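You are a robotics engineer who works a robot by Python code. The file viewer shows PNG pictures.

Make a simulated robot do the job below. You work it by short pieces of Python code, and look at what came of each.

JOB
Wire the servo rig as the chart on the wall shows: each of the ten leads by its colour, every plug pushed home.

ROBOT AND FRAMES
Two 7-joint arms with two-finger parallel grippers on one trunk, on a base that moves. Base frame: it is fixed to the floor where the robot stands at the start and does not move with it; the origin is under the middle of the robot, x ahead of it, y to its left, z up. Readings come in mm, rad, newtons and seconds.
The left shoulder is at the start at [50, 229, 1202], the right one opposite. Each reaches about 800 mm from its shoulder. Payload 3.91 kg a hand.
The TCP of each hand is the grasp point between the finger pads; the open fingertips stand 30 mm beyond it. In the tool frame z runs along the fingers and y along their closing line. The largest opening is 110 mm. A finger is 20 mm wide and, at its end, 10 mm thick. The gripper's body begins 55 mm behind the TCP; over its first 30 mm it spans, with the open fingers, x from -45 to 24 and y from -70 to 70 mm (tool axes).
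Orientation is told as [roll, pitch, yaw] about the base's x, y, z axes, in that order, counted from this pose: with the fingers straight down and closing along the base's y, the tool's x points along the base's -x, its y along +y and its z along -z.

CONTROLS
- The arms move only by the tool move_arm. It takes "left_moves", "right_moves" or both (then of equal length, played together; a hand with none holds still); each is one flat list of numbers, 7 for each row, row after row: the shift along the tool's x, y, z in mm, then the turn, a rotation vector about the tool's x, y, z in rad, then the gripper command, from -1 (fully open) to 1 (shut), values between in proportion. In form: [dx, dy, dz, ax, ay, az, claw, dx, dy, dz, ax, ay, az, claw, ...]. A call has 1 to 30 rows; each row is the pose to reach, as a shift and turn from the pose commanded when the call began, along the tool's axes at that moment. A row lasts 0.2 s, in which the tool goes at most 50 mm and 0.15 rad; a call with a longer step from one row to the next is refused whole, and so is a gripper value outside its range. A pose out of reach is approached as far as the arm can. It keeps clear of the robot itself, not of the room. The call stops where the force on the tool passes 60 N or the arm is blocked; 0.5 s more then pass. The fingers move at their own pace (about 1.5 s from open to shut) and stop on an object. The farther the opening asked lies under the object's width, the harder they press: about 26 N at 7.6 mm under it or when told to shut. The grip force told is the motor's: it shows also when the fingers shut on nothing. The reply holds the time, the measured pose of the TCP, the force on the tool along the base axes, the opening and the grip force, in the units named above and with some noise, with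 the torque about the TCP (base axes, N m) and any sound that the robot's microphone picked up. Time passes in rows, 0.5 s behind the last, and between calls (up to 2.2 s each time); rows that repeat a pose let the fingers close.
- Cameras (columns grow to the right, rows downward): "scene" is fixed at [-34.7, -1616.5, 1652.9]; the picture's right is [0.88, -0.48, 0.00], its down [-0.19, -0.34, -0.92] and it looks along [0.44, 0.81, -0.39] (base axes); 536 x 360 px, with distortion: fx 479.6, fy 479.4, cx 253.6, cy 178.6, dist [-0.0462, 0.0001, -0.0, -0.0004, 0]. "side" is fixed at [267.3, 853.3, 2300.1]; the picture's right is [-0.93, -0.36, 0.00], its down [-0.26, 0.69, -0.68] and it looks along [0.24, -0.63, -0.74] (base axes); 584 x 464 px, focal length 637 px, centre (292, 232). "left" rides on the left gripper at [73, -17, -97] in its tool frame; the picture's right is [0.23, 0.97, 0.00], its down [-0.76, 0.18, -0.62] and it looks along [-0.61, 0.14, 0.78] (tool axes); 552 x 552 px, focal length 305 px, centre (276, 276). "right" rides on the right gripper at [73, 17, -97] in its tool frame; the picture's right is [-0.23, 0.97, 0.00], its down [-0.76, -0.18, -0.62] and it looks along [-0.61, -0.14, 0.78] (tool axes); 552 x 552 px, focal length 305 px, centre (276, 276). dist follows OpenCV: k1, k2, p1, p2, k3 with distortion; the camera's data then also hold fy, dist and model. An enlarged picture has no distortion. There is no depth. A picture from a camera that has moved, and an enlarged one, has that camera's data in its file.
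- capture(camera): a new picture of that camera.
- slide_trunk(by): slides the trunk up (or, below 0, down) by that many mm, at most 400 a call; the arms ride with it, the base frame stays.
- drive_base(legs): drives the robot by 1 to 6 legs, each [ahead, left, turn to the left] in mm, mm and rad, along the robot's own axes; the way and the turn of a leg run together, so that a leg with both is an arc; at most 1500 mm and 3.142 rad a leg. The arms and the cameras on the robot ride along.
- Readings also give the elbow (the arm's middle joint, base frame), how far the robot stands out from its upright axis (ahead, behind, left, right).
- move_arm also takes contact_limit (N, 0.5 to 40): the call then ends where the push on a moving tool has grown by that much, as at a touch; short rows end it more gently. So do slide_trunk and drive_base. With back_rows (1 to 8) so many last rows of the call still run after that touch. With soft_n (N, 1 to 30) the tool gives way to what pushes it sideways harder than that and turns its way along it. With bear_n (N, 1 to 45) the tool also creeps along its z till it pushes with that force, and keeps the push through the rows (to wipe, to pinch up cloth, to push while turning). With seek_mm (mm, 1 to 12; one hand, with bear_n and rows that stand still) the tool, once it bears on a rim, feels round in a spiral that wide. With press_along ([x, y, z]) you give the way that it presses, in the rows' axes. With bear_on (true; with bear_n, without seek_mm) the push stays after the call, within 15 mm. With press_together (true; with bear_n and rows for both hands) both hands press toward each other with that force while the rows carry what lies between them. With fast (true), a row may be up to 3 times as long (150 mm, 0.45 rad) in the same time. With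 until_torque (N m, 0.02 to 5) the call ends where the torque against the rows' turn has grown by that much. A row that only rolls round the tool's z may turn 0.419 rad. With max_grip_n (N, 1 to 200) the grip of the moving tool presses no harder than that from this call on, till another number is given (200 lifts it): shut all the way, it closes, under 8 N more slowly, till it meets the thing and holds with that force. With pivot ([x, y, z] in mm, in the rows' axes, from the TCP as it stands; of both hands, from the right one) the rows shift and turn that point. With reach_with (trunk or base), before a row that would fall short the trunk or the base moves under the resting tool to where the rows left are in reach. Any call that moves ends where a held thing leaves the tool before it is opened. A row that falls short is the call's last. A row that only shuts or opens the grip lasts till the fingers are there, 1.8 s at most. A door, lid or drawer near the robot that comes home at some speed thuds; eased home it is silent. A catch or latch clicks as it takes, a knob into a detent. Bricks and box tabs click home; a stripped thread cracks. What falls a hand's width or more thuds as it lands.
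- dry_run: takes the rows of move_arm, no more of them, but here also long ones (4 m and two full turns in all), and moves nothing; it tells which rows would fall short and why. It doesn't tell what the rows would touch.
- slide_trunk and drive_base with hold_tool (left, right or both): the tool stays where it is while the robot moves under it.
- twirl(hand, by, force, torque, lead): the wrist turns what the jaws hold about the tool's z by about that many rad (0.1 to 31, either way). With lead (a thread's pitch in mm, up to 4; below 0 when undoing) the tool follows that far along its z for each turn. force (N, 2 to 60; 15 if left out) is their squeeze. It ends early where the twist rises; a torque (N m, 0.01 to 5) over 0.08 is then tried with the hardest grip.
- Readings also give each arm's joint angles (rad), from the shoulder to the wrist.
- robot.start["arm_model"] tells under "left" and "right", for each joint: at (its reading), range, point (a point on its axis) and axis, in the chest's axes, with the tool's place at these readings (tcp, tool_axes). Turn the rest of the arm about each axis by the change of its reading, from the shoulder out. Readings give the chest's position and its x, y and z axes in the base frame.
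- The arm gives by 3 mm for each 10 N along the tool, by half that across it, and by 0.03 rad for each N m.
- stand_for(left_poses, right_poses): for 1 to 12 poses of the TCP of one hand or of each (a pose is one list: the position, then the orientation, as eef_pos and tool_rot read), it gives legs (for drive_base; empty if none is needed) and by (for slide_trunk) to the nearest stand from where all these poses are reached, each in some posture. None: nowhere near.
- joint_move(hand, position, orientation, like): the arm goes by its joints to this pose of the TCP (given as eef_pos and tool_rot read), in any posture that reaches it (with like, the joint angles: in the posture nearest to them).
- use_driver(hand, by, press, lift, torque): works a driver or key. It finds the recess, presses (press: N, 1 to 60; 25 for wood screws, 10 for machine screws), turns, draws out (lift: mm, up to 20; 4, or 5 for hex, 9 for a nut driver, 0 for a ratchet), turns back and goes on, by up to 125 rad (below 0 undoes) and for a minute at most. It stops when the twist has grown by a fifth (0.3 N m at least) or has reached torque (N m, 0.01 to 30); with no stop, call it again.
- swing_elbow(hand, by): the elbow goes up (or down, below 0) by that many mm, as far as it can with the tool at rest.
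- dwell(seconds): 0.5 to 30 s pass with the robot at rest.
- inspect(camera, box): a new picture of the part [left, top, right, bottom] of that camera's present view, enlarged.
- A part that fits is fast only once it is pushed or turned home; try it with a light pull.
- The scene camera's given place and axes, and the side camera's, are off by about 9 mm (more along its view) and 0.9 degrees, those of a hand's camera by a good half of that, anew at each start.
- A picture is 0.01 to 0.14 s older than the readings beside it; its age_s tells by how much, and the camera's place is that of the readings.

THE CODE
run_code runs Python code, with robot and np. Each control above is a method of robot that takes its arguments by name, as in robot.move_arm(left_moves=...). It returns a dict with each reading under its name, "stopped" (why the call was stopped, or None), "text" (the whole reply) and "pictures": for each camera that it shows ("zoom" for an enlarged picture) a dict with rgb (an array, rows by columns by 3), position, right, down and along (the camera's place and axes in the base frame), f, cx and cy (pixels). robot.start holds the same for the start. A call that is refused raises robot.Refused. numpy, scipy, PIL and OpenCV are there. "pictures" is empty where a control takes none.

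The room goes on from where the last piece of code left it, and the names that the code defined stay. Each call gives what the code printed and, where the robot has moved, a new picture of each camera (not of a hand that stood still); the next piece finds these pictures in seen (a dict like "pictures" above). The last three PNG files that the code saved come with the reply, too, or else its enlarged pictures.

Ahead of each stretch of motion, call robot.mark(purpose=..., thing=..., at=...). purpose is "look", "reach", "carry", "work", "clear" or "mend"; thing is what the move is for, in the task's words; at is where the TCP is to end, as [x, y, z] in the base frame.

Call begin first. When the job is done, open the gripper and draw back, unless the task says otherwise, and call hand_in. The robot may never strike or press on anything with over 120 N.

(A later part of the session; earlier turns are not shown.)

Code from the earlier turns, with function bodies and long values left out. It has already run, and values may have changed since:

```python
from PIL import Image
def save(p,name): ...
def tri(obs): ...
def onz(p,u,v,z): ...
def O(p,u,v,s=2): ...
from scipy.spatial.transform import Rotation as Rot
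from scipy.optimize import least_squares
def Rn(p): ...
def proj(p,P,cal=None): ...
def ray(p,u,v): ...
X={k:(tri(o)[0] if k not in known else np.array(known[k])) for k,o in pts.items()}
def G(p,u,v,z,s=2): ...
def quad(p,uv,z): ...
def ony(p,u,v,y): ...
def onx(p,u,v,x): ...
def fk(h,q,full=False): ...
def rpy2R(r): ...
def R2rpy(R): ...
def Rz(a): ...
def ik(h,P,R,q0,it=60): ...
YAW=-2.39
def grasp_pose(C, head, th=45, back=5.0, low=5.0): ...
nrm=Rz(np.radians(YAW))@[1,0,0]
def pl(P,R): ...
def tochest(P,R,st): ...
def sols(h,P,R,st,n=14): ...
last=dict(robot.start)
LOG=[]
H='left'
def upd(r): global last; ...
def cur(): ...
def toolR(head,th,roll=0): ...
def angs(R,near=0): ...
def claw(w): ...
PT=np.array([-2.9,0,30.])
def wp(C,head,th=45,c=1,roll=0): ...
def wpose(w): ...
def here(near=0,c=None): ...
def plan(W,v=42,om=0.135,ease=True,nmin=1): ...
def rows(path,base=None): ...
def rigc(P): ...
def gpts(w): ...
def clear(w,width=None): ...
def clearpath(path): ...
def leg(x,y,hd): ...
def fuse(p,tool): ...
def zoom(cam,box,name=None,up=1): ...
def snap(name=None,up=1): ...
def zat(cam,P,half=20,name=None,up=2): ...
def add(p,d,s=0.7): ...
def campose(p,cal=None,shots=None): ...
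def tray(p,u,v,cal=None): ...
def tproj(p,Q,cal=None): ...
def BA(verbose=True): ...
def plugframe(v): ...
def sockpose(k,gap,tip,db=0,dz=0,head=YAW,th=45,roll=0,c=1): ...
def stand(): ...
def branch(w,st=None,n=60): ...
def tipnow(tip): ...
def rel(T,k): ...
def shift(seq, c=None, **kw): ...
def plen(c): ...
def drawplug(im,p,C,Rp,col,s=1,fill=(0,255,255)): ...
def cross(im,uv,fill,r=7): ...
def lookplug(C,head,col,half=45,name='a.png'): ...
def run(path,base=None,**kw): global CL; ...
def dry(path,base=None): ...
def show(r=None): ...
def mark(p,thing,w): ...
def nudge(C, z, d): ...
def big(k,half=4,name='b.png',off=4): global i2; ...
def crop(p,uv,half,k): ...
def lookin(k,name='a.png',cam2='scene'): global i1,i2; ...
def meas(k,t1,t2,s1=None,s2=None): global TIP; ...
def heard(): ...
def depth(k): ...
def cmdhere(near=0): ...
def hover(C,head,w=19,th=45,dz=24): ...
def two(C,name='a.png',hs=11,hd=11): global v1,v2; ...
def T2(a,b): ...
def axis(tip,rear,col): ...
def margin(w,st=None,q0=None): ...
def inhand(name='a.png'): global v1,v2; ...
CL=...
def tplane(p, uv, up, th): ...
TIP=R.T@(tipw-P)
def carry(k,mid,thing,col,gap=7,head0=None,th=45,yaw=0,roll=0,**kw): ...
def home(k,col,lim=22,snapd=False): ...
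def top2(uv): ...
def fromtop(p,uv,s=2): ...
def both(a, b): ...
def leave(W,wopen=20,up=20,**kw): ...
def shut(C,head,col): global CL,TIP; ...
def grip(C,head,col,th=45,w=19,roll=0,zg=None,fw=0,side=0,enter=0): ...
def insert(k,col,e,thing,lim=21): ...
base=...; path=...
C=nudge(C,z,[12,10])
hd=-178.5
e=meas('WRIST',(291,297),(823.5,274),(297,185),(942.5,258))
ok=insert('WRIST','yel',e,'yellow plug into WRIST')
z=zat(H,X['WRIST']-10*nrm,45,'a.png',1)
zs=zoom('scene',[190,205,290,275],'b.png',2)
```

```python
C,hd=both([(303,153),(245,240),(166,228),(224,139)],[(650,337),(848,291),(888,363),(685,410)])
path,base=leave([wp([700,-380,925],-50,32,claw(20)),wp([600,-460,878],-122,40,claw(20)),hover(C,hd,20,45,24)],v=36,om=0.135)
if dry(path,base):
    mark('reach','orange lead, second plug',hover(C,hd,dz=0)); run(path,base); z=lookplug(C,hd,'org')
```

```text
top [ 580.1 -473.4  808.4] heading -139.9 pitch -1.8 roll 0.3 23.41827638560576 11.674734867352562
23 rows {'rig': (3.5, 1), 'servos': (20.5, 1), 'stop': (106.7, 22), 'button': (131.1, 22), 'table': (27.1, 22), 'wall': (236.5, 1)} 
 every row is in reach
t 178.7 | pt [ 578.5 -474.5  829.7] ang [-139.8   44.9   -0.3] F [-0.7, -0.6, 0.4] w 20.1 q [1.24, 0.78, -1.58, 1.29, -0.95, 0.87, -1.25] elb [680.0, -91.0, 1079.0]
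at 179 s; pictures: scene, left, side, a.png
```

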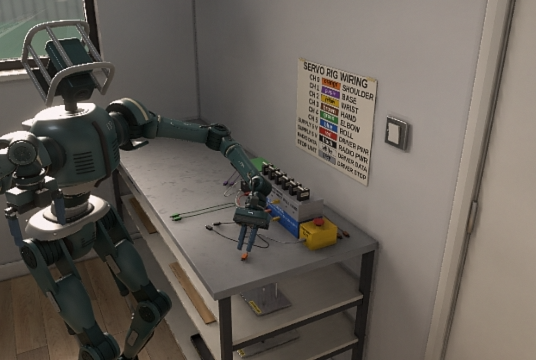

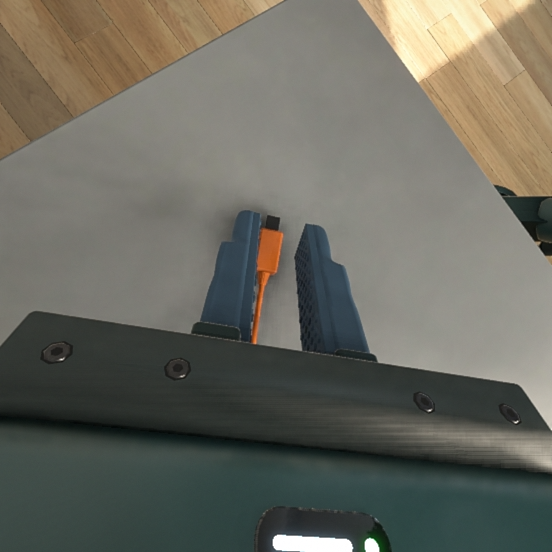

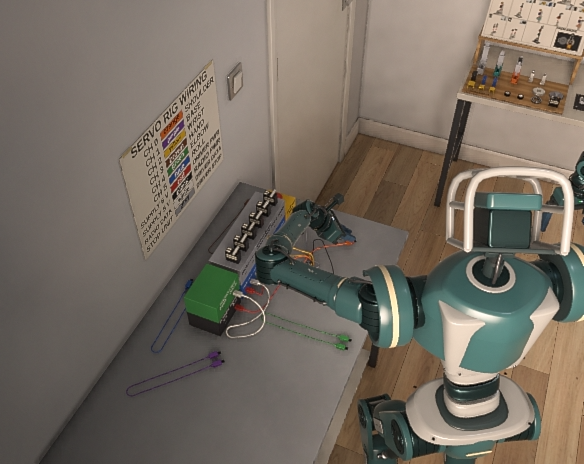

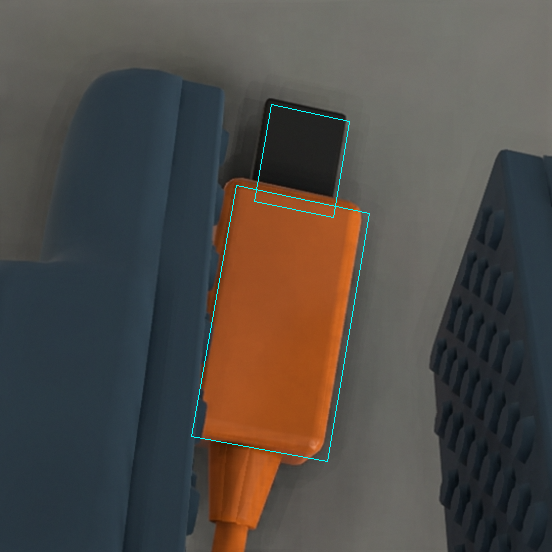

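```python
C=nudge(C,z,[-6,-7])
if grip(C,hd,'org',w=None,fw=-0.7):
    carry('SHOULDER',[wp([640,-430,890],-95,36),wp([700,-310,922],-32,35)],'orange lead to SHOULDER','org',head0=hd,gap=8,om=0.135,th=46.3)
```

```text
t 180.1 | pt [ 582.8 -472.6  806.2] ang [-139.8   44.8   -0.3] F [-0.7, -0.1, -0.2] w 20.1 q [1.19, 0.76, -1.57, 1.24, -0.94, 0.86, -1.31] elb [674.0, -94.0, 1068.0]
t 180.6 | pt [ 582.9 -472.6  806. ] ang [-139.9   44.6   -0.3] F [0.8, -0.2, 1.0] w 12.1 q [1.19, 0.76, -1.57, 1.24, -0.94, 0.86, -1.31] elb [674.0, -94.0, 1068.0]
tip from PT [24.5 -0.2 -2.3]
22 rows {'rig': (23.7, 21), 'servos': (40.7, 21), 'stop': (102.7, 0), 'button': (126.6, 0), 'table': (14.4, 0), 'wall': (256.7, 21)} 
 every row is in reach
t 185.4 | pt [ 769.5 -227.2  887.7] ang [-2.3 46.5 -0.1] F [-0.8, 0.0, -0.2] w 12.1 q [1.52, 1.27, -1.94, 2.13, -2.56, 1.57, 2.05] elb [697.0, 50.0, 1146.0]
tip rel socket [-9.4  2.3 -2.1]
tip px [238.4 318.8] [792.7 299. ] socket px [297.5 187.3] [941.3 252.7]
at 185 s; pictures: scene, left, side, a.png
```

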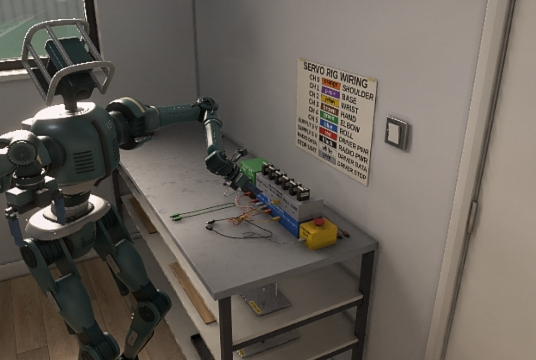

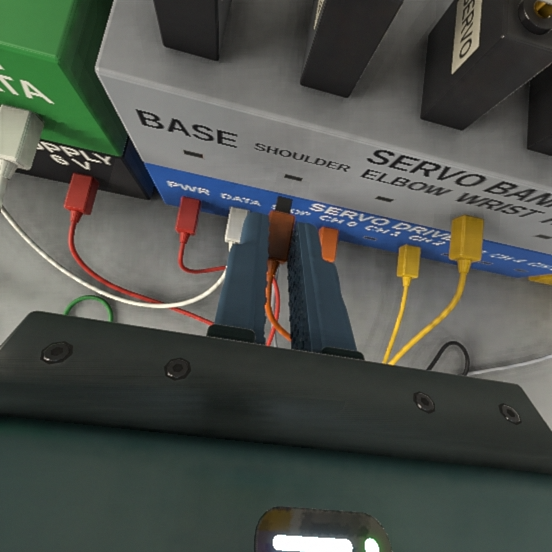

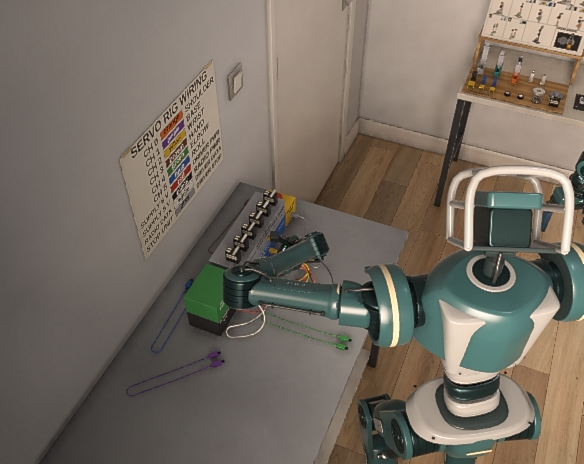

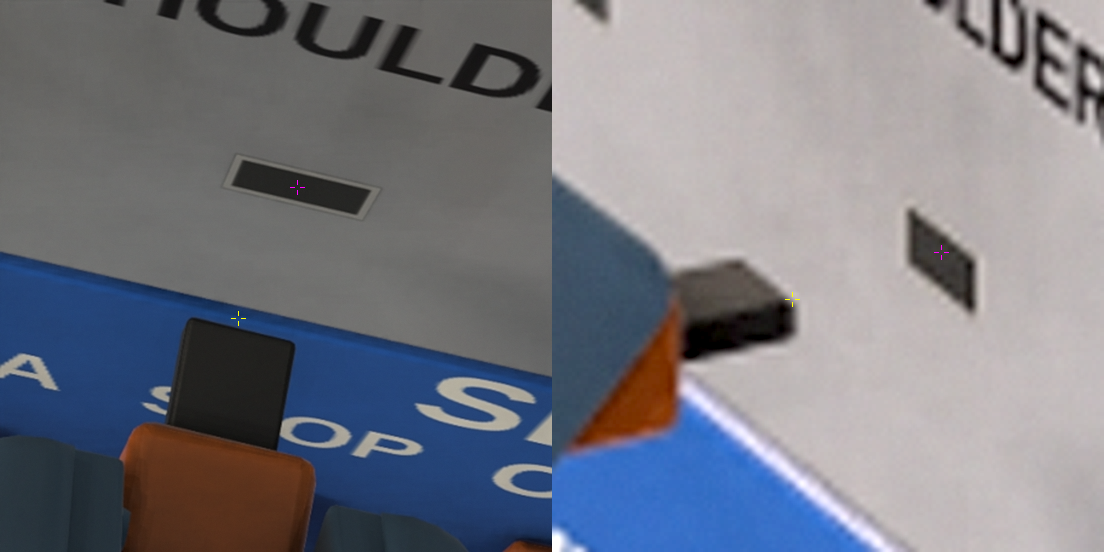

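```python
e=meas('SHOULDER',(241,334.5),(768,297),(301,187),(941.5,261))
ok=insert('SHOULDER','org',e,'orange plug into SHOULDER'); print(ok)
z=zat(H,X['SHOULDER']-10*nrm,45,'a.png',1); zs=zoom('scene',[195,195,285,255],'b.png',2)
```

```text
offset [-11.1   2.3  -1. ] [0.2, 0.2] [0.2, 0.2] socket dev [ 0.1 -0.2 -0.4] tip from PT [22.8 -0.1 -1.2] was [24.5 -0.2 -2.3]
t 187.9 | pt [ 779.2 -233.4  889.6] ang [-2.5 46.4 -0.1] F [-3.3, -0.1, 1.7] w 12.1 q [1.52, 1.26, -1.92, 2.08, -2.55, 1.54, 2.01] elb [697.0, 46.0, 1144.0]
  > stopped in row 10 (left hand): the force on the tool changed by as much as was asked; the commanded pose now l
depth [-1.3 -3.6  1. ]
NOT IN
False
at 188 s; pictures: scene, left, side, a.png, b.png
```

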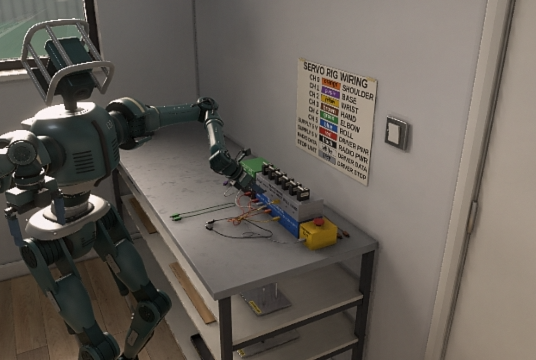

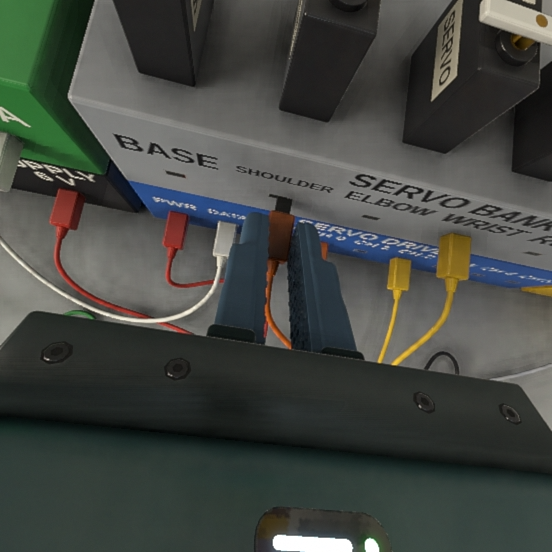

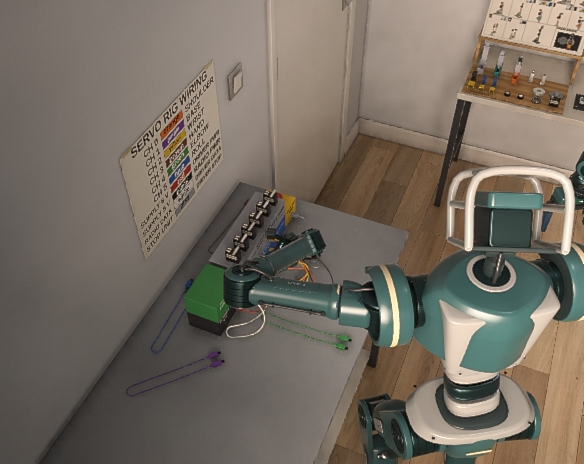

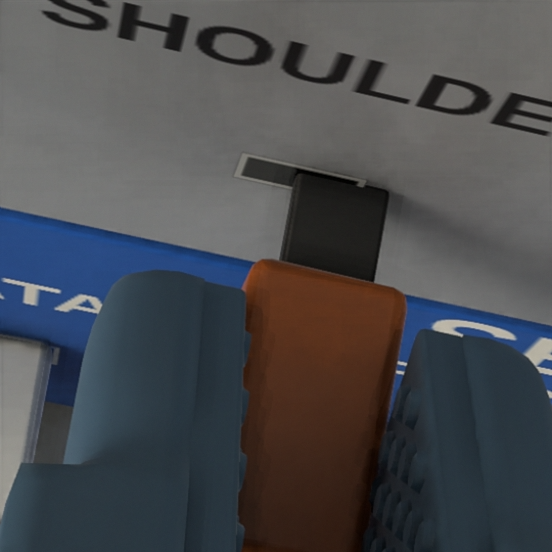

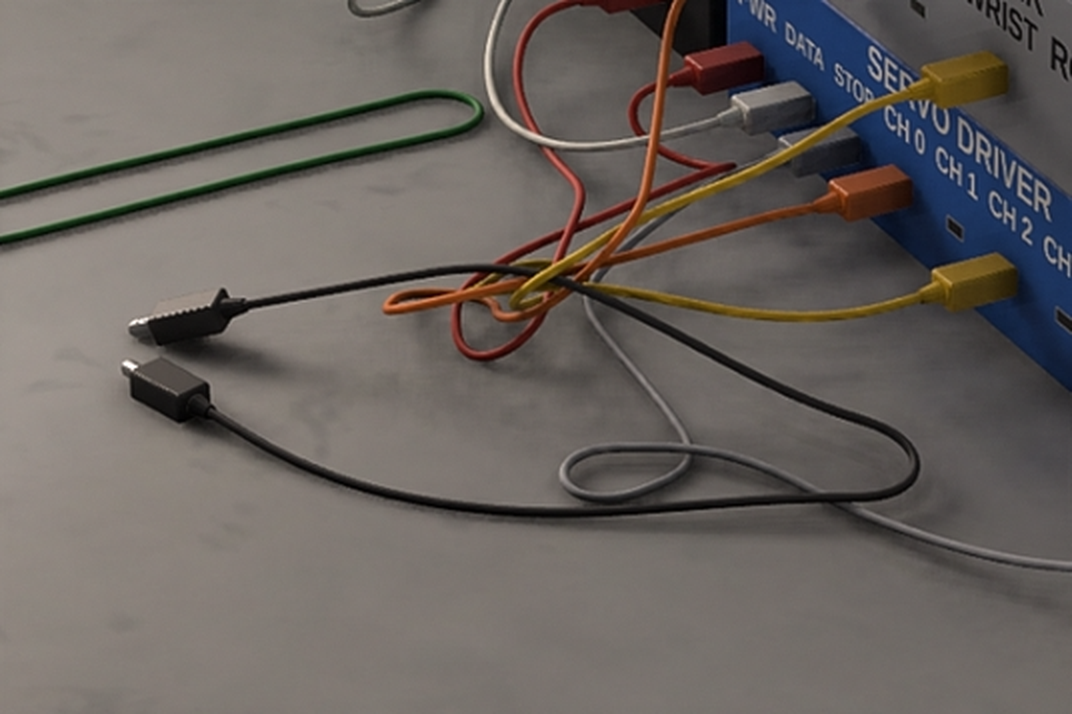

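```python
mark('mend','orange plug into SHOULDER',sockpose('SHOULDER',3,TIP))
shift([(-3.5,0.5,0),(-3.5,3.3,-0.3)]); print(last['chest position'],LOG[-2]['chest position'],LOG[-3]['chest position'])
lookin('SHOULDER')
```

```text
t 188.5 | pt [ 776.4 -229.6  888.9] ang [-2.4 46.4 -0.1] F [0.5, 0.8, -0.1] w 12.1 q [1.52, 1.27, -1.92, 2.1, -2.56, 1.55, 2.02] elb [698.0, 50.0, 1147.0]
[168.6, -73.0, 1157.3] [168.2, -72.9, 1157.3] [168.6, -73.1, 1157.3]
tip rel socket [-3.7 -0.1  0.7]
tip px [287.8 234.1] [890.2 254.8] socket px [292.1 187. ] [941.3 252.7]
at 189 s; pictures: scene, left, side, a.png
```

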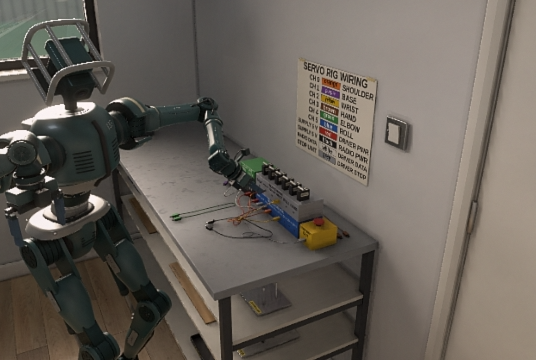

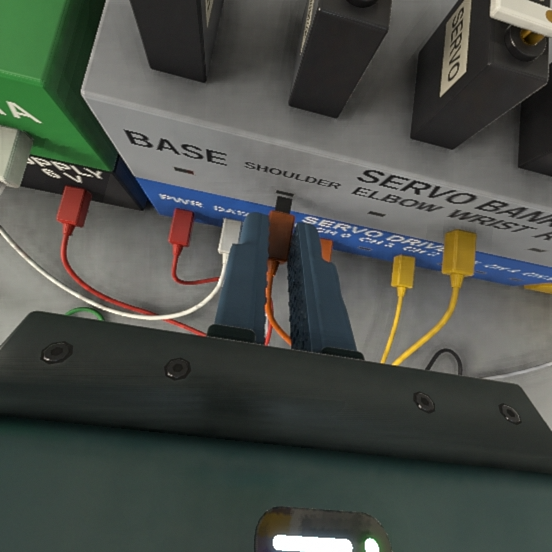

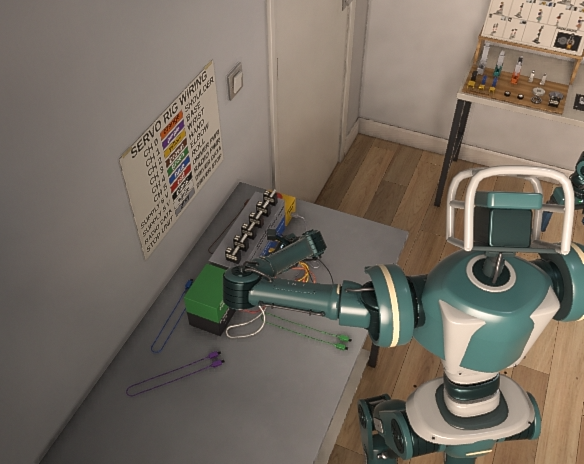

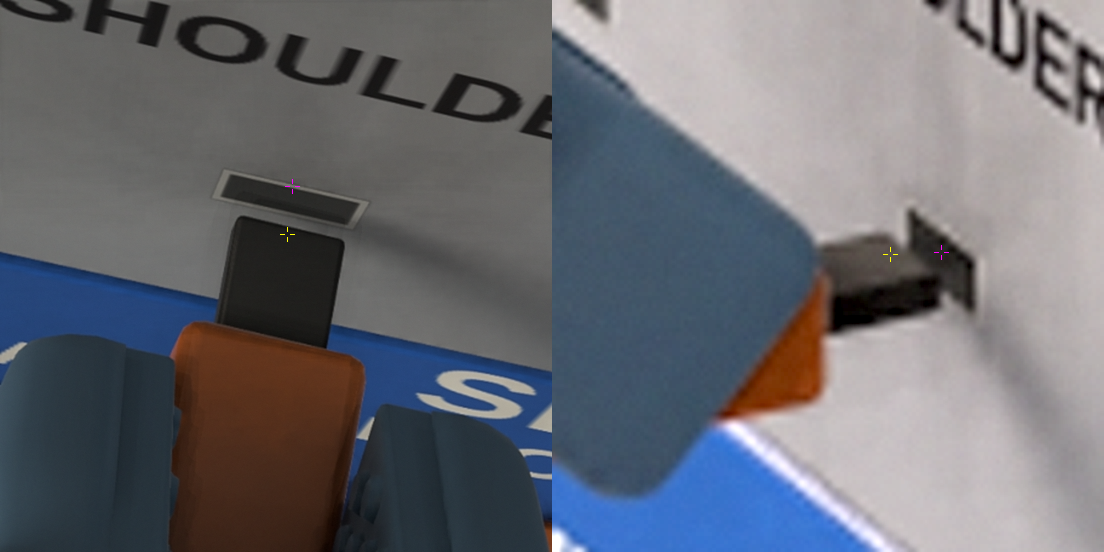

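```python
e=meas('SHOULDER',(290.5,231.5),(913,270),(290.5,199),(941.5,261))
ok=insert('SHOULDER','org',e,'orange plug into SHOULDER'); print(ok)
z=zat(H,X['SHOULDER']-10*nrm,45,'a.png',1); zs=zoom('scene',[195,195,285,255],'b.png',2)
```

```text
offset [-2.3 -0.4  0. ] [0.3, 0.3] [0.3, 0.3] socket dev [-0.4 -0.2 -0.6] tip from PT [24.2 -0.4 -2. ] was [22.8 -0.1 -1.2]
t 190.8 | pt [ 786.4 -229.9  889.9] ang [-2.6 46.  -0.1] F [2.2, -1.4, -0.1] w 12.1 q [1.52, 1.28, -1.91, 2.07, -2.55, 1.52, 1.99] elb [698.0, 48.0, 1144.0]
  > stopped in row 9 (left hand): the force on the tool changed by as much as was asked; the commanded pose now li
depth [ 8.1 -0.6  0.3]
t 193.3 | pt [ 789.3 -229.3  890.2] ang [-2.8 45.7 -0.2] F [-4.6, 1.2, 2.3] w 12.0 q [1.51, 1.28, -1.9, 2.06, -2.54, 1.51, 1.97] elb [696.0, 55.0, 1145.0]
  > heard: snap
  > stopped in row 9 (left hand): the force on the tool changed by as much as was asked; the commanded pose now li
depth [10.4  0.5  0.1] snap True
t 194.0 | pt [ 789.3 -229.4  890. ] ang [-2.1 46.4 -0.5] F [4.7, -2.0, 0.2] w 12.0 q [1.51, 1.28, -1.9, 2.07, -2.56, 1.52, 1.99] elb [700.0, 51.0, 1144.0]
pull 4.2 N [10.8  0.5  0.7]
True
at 194 s; pictures: scene, left, side, a.png, b.png
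```

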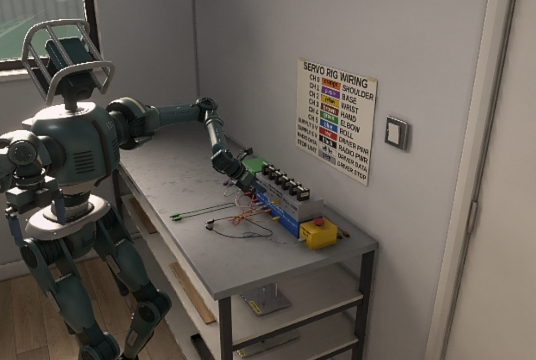

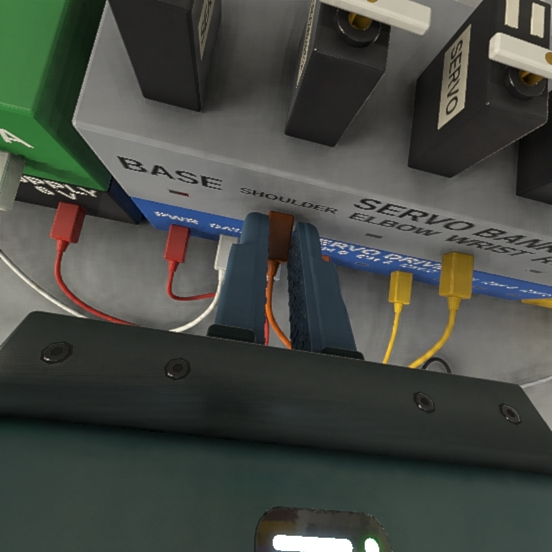

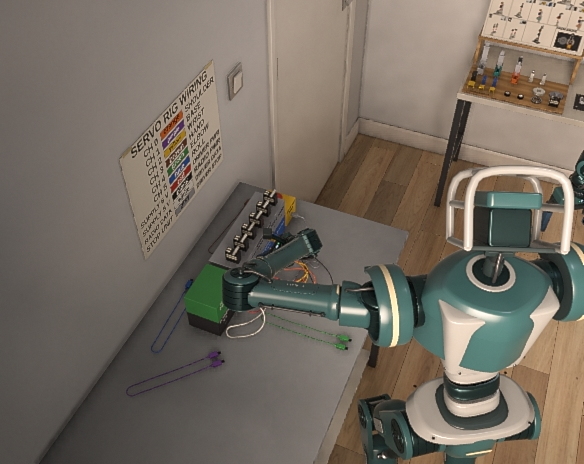

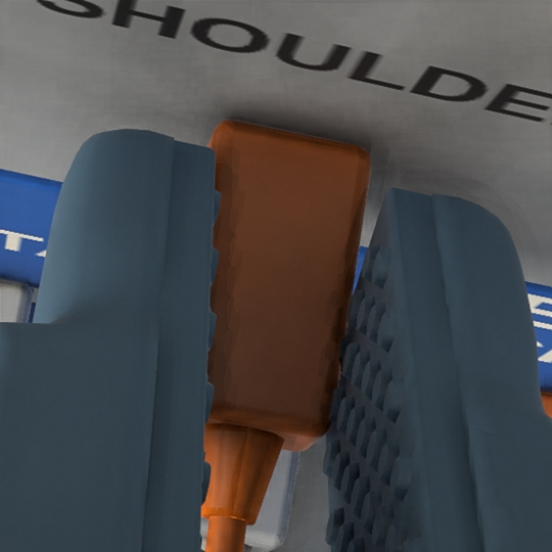

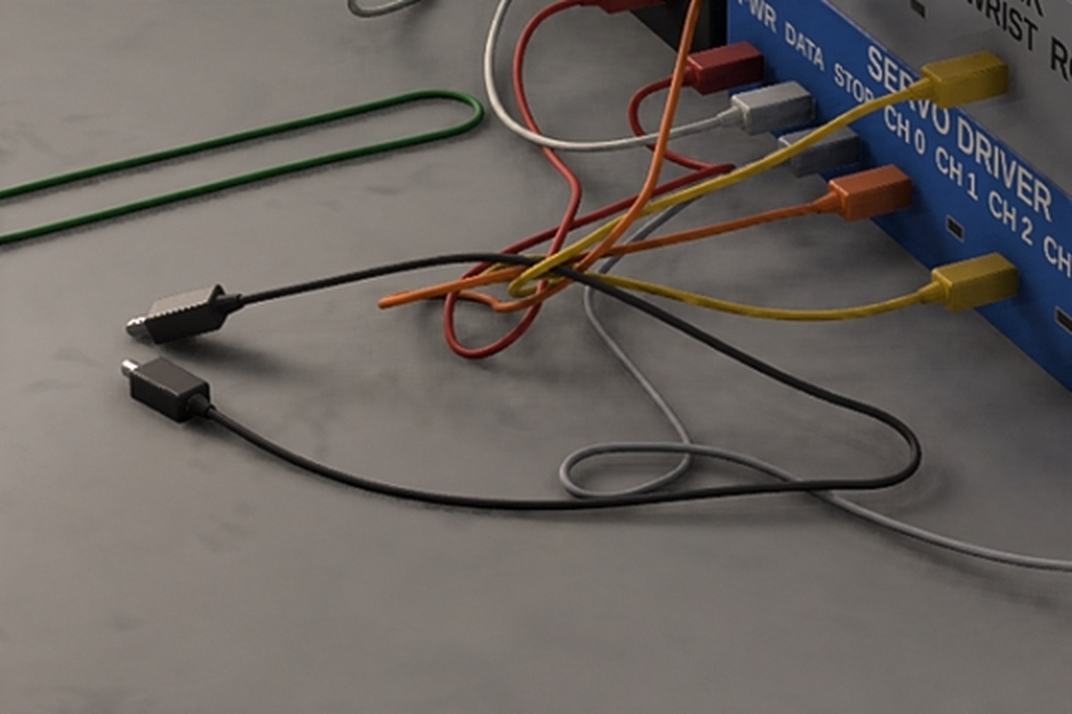

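```python
two(np.array([575,-230,810]),'a.png',22,22)
k1=zoom('scene',[228,205,268,235],'b.png',2); k2=zoom('side',[280,240,360,320],'c.png',2)
```

```text
at 194 s; pictures: a.png, b.png, c.png
```

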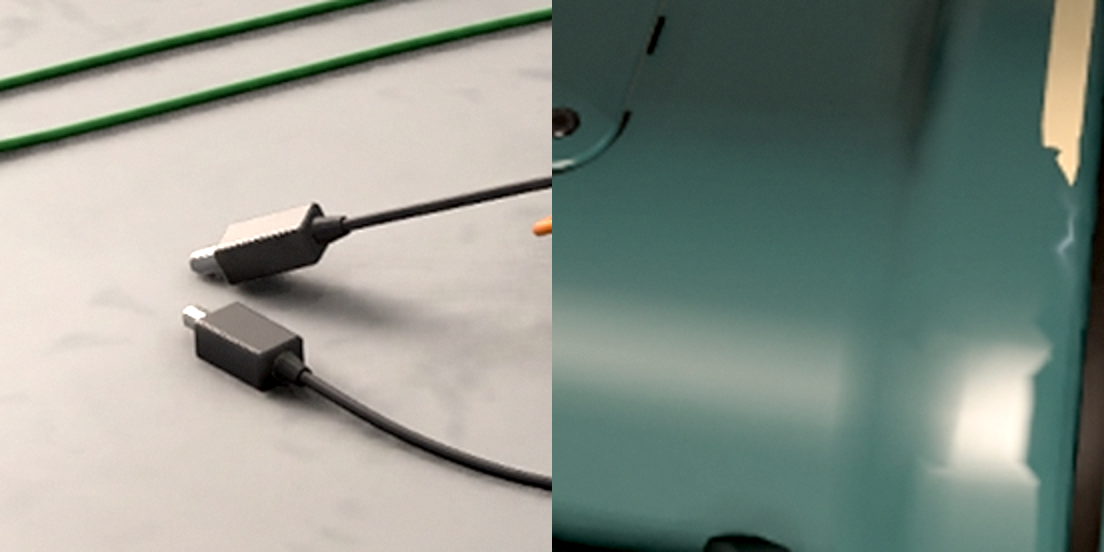

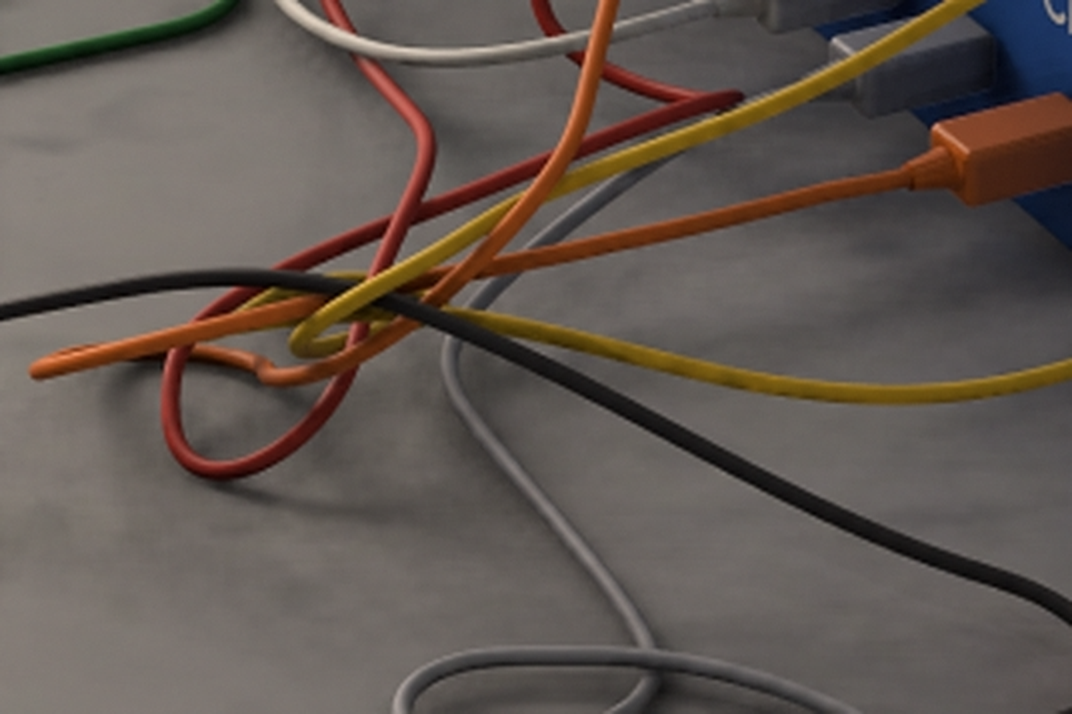

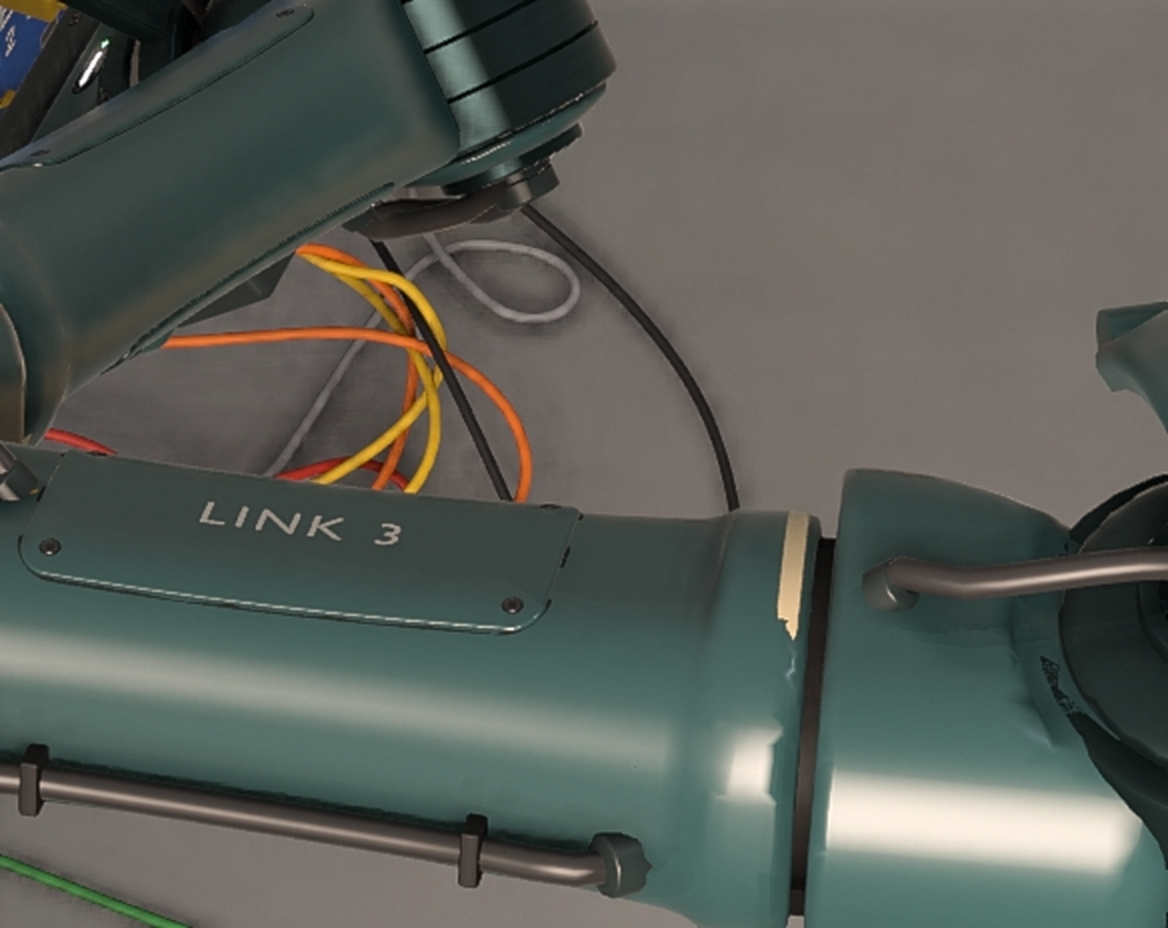

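```python
z=zat('scene',np.array([575,-230,810]),9); Q=G(v1,265,245,812,1); z=zat('scene',Q,9); b1=crop(z,proj(z,Q),100,4); Image.fromarray(b1['rgb']).save('a.png'); print(Q)
```

```text
[ 577.6 -219.   812. ]
at 194 s; pictures: a.png
```

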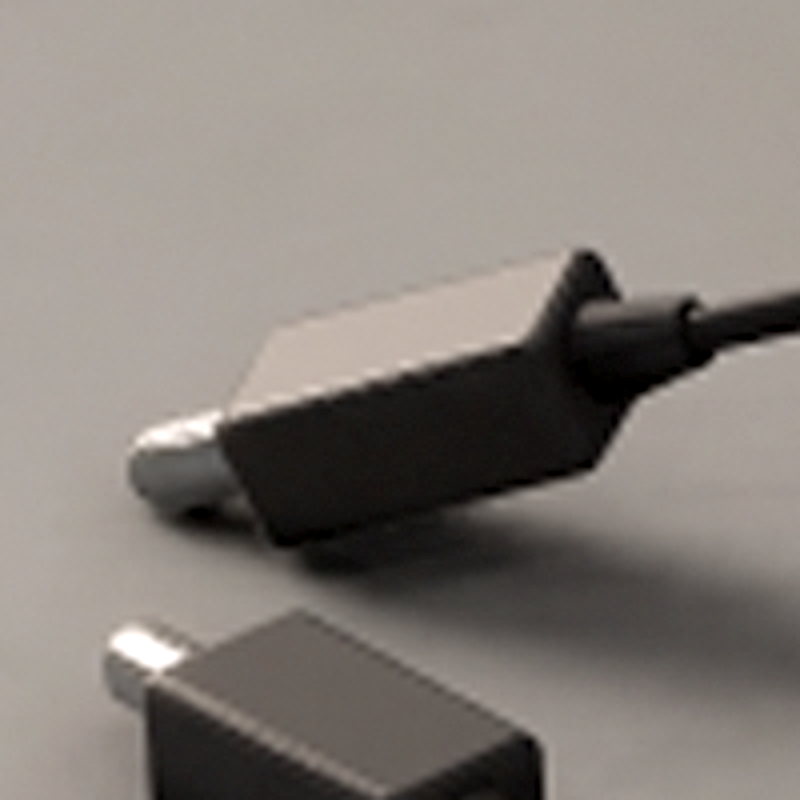

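```python
def plugR(hd,pitch,roll): return Rot.from_euler('ZYX',[hd,-pitch,roll],degrees=True).as_matrix()
def fitplug(obs,x0,extra=None):
    def f(x):
        R=plugR(*x[3:6]); r=[]
        for p,Q,uv in obs:
            P=x[:3]+R@Q; r+=list((proj(p,P)-uv)/p['f']*np.linalg.norm(P-p['position'])/0.35)
        if extra: r+=extra(x[:3],R)
        return r
    s=least_squares(f,x0); print('fit',s.x,'rms mm %.2f'%(0.35*np.sqrt(np.mean(s.fun**2)))); return s.x
a,b,c=11.7,6.0,5.4
ob=[(b1,(a,b,c),(216,420)),(b1,(a,b,-c),(272,552)),(b1,(-a,b,c),(530,343)),(b1,(-a,b,-c),(592,472)),(b1,(a,-b,c),(278,326)),(b1,(-a,-b,c),(588,243)),(b1,(22,0,0),(137,472)),(b1,(-18.5,0,0),(700,328))]
xb=fitplug(ob,[580,-220,812,125,-25,0],lambda C,R:[((C+R@[20,0,0])[2]-801.3)/0.7])
def held(x,th,fw=0,up=2.3,c=1,droll=0,near=None):
    Rp=plugR(x[3],x[4],x[5]+droll); R=Rp@toolR(0,th); A=angs(R,x[3] if near is None else near)
    return np.array([*(x[:3]+Rp@[fw,0,up]),*A,c])
for dr in(0,90,-90):
    for th in(39,):
        w=held(xb,th,droll=dr); print(dr,w,{k:round(v) for k,v in clear(w,22).items()}); branch(w,n=30)
```

```text
fit [ 581.8 -214.5  808.9  133.6  -22.7   -2.3] rms mm 0.45
0 [ 581.2 -213.9  811.   134.5   16.3   -2.1    1. ] {'rig': 143, 'servos': 143, 'stop': 250, 'button': 270, 'table': 10, 'wall': 354}
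   0.0 [0.35, 0.85, -0.47, 1.98, 1.15, -2.01, 0.96] [633.  33. 964.]
   0.13 [0.47, 0.96, -0.67, 1.98, 1.26, -1.87, 1.02] [657.  36. 998.]
   0.13 [1.88, 0.98, -2.44, 1.98, 1.77, -1.11, 1.06] [ 699.  -32. 1199.]
   0.0 [-1.15, 2.25, 0.54, 1.98, 1.86, -1.0, 1.03] [ 692.  -51. 1224.]
   0.02 [0.37, 0.87, -0.5, 1.98, -1.97, 1.98, -2.17] [638.  34. 970.]
   0.29 [0.68, 1.07, -0.95, 1.98, -1.77, 1.72, -2.08] [ 677.   33. 1038.]
   0.0 [1.97, 0.92, -2.57, 1.98, -1.3, 1.02, -2.11] [ 694.  -46. 1218.]
90 [ 583.5 -212.9  809.    49.5  -45.6   67.2    1. ] {'rig': -52, 'servos': -35, 'stop': 222, 'button': 246, 'table': -14, 'wall': 181}
   0.17 [0.31, 0.91, -0.52, 1.2, 2.18, -1.84, -0.73] [638.  51. 974.]
   0.29 [0.49, 1.03, -0.91, 1.2, 2.39, -1.72, -0.84] [ 662.   47. 1010.]
   0.0 [1.45, 0.24, 2.57, 1.2, -2.05, -1.93, -1.96] [ 612. -216. 1105.]
   0.0 [0.21, 0.74, -0.18, 1.2, -1.2, 2.01, 2.51] [605.  42. 935.]
   0.34 [0.64, 1.07, -1.17, 1.2, -0.63, 1.66, 2.23] [ 673.   39. 1030.]
   0.0 [1.4, 0.17, 2.45, 1.2, 1.2, 2.01, 1.14] [ 596. -227. 1090.]
-90 [ 580.2 -216.1  808.8  229.5  -56.4  -67.2    1. ] {'rig': 182, 'servos': 199, 'stop': 189, 'button': 219, 'table': -27, 'wall': 415}
at 194 s; pictures: none, as the robot has not moved
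```

```python
TH=37.5; xb[3]-=360*(xb[3]>0)
wg=held(xb,TH,fw=-1.5,c=claw(22)); wh=held(xb,TH,fw=-1.5,up=26,c=claw(22)); print(wg,wh)
path,base=leave([wp([700,-240,930],-50,32,claw(22)),wp([610,-230,905],-150,22,claw(22)),wh],v=40,om=0.146)
if dry(path,base):
    mark('reach','black lead, first plug',wg); run(path,base)
    def lookp(x,col,half=50,name='a.png'):
        Rp=plugR(*x[3:6]); z=zat(H,x[:3]+Rp@[4,0,0],half); im=Image.fromarray(z['rgb']); drawplug(im,z,x[:3],Rp,col)
        s=zat('scene',x[:3],9); s=crop(s,proj(s,x[:3]),138,2); i2_=Image.fromarray(s['rgb']); drawplug(i2_,s,x[:3],Rp,col)
        o=Image.new('RGB',(1104,552)); o.paste(im,(0,0)); o.paste(i2_,(552,0)); o.save(name); return z,s
    z,s=lookp(xb,'blk')
```

```text
[ 582.1 -214.9  811.6 -225.5   14.8   -2.1    0.6] [ 575.2 -208.9  833.4 -225.5   14.8   -2.1    0.6]
32 rows {'rig': (4.7, 1), 'servos': (21.7, 1), 'stop': (215.5, 0), 'button': (235.9, 0), 'table': (32.4, 31), 'wall': (237.7, 1)} 
 left hand would fall short: row 24, 25, 26, 27, 28, 29, 30 (row 24: joint 4 at its end (1 is at the shoulder); short by 7.0 mm and 4.59 rad; another posture of the arm reaches the last pose; with reach_with the robot looks for a place from which the rows are in reach)
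at 194 s; pictures: scene, side
```

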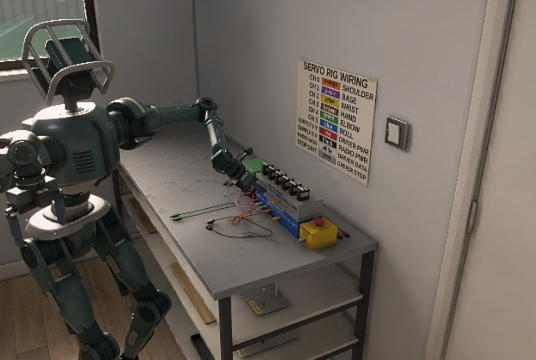

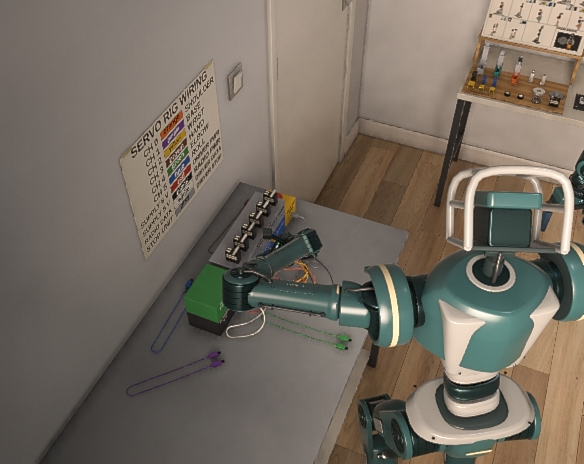

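```python
def rows(path,base=None):
    P0,R0_=base or cur(); out=[]; prev=np.zeros(3)
    for w in path:
        P,R=wpose(w); rv=Rot.from_matrix(R0_.T@R).as_rotvec(); n=np.linalg.norm(rv)
        if n>1:
            alt=rv*(1-2*np.pi/n)
            if np.linalg.norm(alt-prev)<np.linalg.norm(rv-prev): rv=alt
        prev=rv; out+=[*(R0_.T@(P-P0)),*rv,float(np.clip(w[6],-1,1))]
    return [float(x) for x in out]
def maxstep(path,base=None):
    r=np.array(rows(path[:30],base)).reshape(-1,7); d=np.diff(np.vstack([np.zeros(7),r]),axis=0)
    return np.linalg.norm(d[:,:3],axis=1).max(),np.linalg.norm(d[:,3:6],axis=1).max()
def run(path,base=None,**kw):
    global CL
    n=int(np.ceil(len(path)/30)); parts=np.array_split(path,n)
    for i,p in enumerate(parts):
        r=upd(robot.move_arm(**{H+'_moves':rows(p,base if i==0 else None)},**kw)); CL=float(p[-1][6])
        if r['stopped']: break
    show(); return r
def lookp(x,col,half=50,name='a.png'):
    Rp=plugR(*x[3:6]); z=zat(H,x[:3]+Rp@[4,0,0],half); im=Image.fromarray(z['rgb']); drawplug(im,z,x[:3],Rp,col)
    s=zat('scene',x[:3],9); s=crop(s,proj(s,x[:3]),138,2); i2_=Image.fromarray(s['rgb']); drawplug(i2_,s,x[:3],Rp,col)
    o=Image.new('RGB',(1104,552)); o.paste(im,(0,0)); o.paste(i2_,(552,0)); o.save(name); return z,s
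path,base=leave([wp([700,-240,930],-50,32,claw(22)),wp([610,-230,905],-150,22,claw(22)),wh],v=40,om=0.135)
print(maxstep(path[:17],base),np.round(maxstep(path,base),3).tolist())
if dry(path,base):
    mark('reach','black lead, first plug',wg); run(path,base); z,s=lookp(xb,'blk')
```

```text
(np.float64(27.31026514043493), np.float64(0.13394364036013054)) [27.31, 0.141]
34 rows {'rig': (4.7, 1), 'servos': (21.7, 1), 'stop': (215.5, 0), 'button': (235.9, 0), 'table': (32.4, 33), 'wall': (237.7, 1)} 
 every row is in reach
t 201.8 | pt [ 573.1 -208.4  834. ] ang [134.8  15.1  -2. ] F [-0.4, 0.3, 0.1] w 22.0 q [1.41, 1.18, -1.77, 2.06, -1.56, 1.44, -2.01] elb [700.0, 22.0, 1133.0]
at 202 s; pictures: scene, left, side, a.png
```

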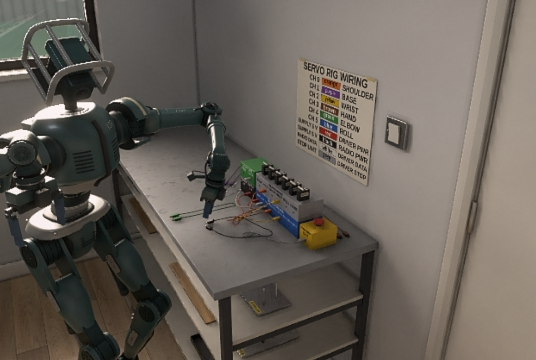

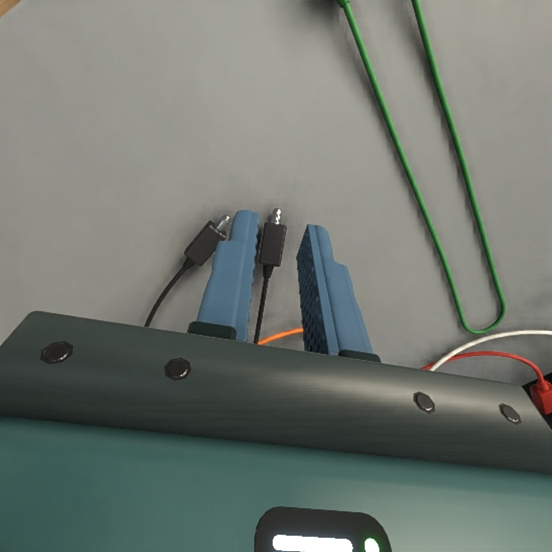

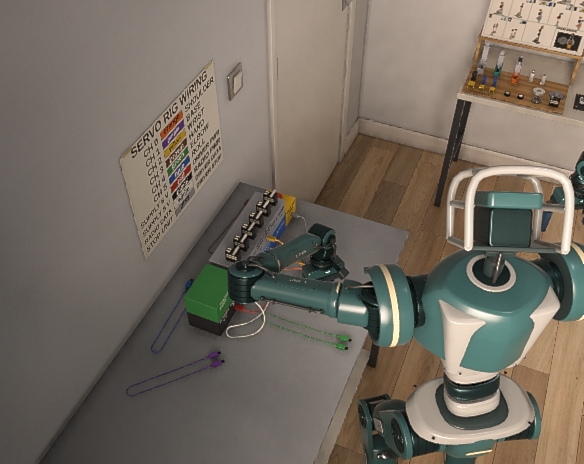

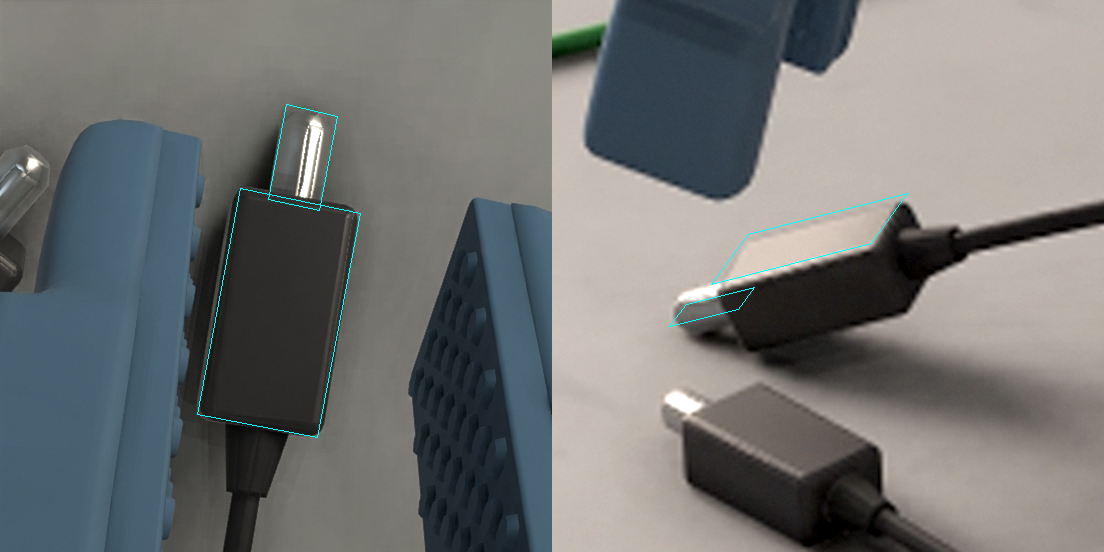

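```python
def grip6(x,col,th,fw=-1.5,up=2.3,w=19,side=0):
    global CL,TIP
    Rp=plugR(*x[3:6]); w1=held(x,th,fw,up,claw(w)); w1[:3]+=side*Rp[:,1]; w0=here(w1[3]); wm=w1.copy(); wm[:3]+=13*Rp[:,2]
    r=run(plan([w0,wm,w1],v=6,ease=False),contact_limit=4)
    if r['stopped']: return False
    r=upd(robot.move_arm(**{H+'_moves':[0,0,0,0,0,0,1]})); CL=1.; show()
    P,R=snap()['fused']; TIP=R.T@(x[:3]+plen(col)*Rp[:,0]-P); TIP[1]=0.2
    print('tip from PT',toolR(0,th)@(TIP-PT)); return 10<last[H+'_gripper_width']<13
def carry(k,mid,thing,col,gap=7,head0=None,th=45,yaw=0,roll=0,dth=-4,**kw):
    w0=here(head0); w3=sockpose(k,gap,TIP,th=th,head=YAW-yaw,roll=roll); w2=w3.copy(); w2[:3]+=-14*nrm+[0,0,12]; w2[4]-=2
    w1=w0.copy(); w1[2]+=26; w1[4]+=dth
    path=plan([w0,w1]+mid+[w2,w3],**{'v':32,'om':0.125,**kw})
    if not dry(path): return False
    mark('carry',thing,sockpose(k,12-plen(col),TIP,th=th,roll=roll)); run(path); lookin(k); return True
if grip6(xb,'blk',TH,fw=-1.5,up=1):
    print({k:round(v) for k,v in clear(sockpose('5V',-10,TIP,th=TH),13).items()})
    carry('5V',[wp([640,-150,875],-140,22),wp([725,-65,868],-50,27)],'black lead to SUPPLY 5 V','blk',head0=-225,th=TH,gap=7,om=0.135,dth=1,roll=4)
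```

```text
t 203.4 | pt [ 584.4 -215.3  808.5] ang [134.3  15.   -2. ] F [-1.1, -0.2, 0.2] w 18.7 q [1.38, 1.13, -1.81, 1.98, -1.59, 1.38, -2.05] elb [704.0, 10.0, 1128.0]
t 203.9 | pt [ 584.5 -215.1  808.4] ang [134.3  15.   -2. ] F [0.0, 0.0, -0.5] w 11.9 q [1.38, 1.13, -1.81, 1.98, -1.59, 1.38, -2.05] elb [701.0, 10.0, 1123.0]
tip from PT [24.3 -0.2  1.4]
{'rig': 4, 'servos': 87, 'stop': 374, 'button': 398, 'table': 18, 'wall': 237}
33 rows {'rig': (21.3, 32), 'servos': (95.6, 13), 'stop': (255.5, 0), 'button': (274.5, 0), 'table': (17.0, 32), 'wall': (254.3, 32)} 
 every row is in reach
t 211.6 | pt [778.9 -43.4 822.4] ang [-2.3 37.4  4.3] F [0.3, -0.3, -0.4] w 11.8 q [1.57, 1.85, -2.2, 2.23, -2.7, 1.21, 1.77] elb [618.0, 210.0, 1146.0]
tip rel socket [-8.2  1.4  1.8]
tip px [257.1 289.3] [816.5 249.7] socket px [296.8 179.8] [931.7 256.6]
at 212 s; pictures: scene, left, side, a.png
```

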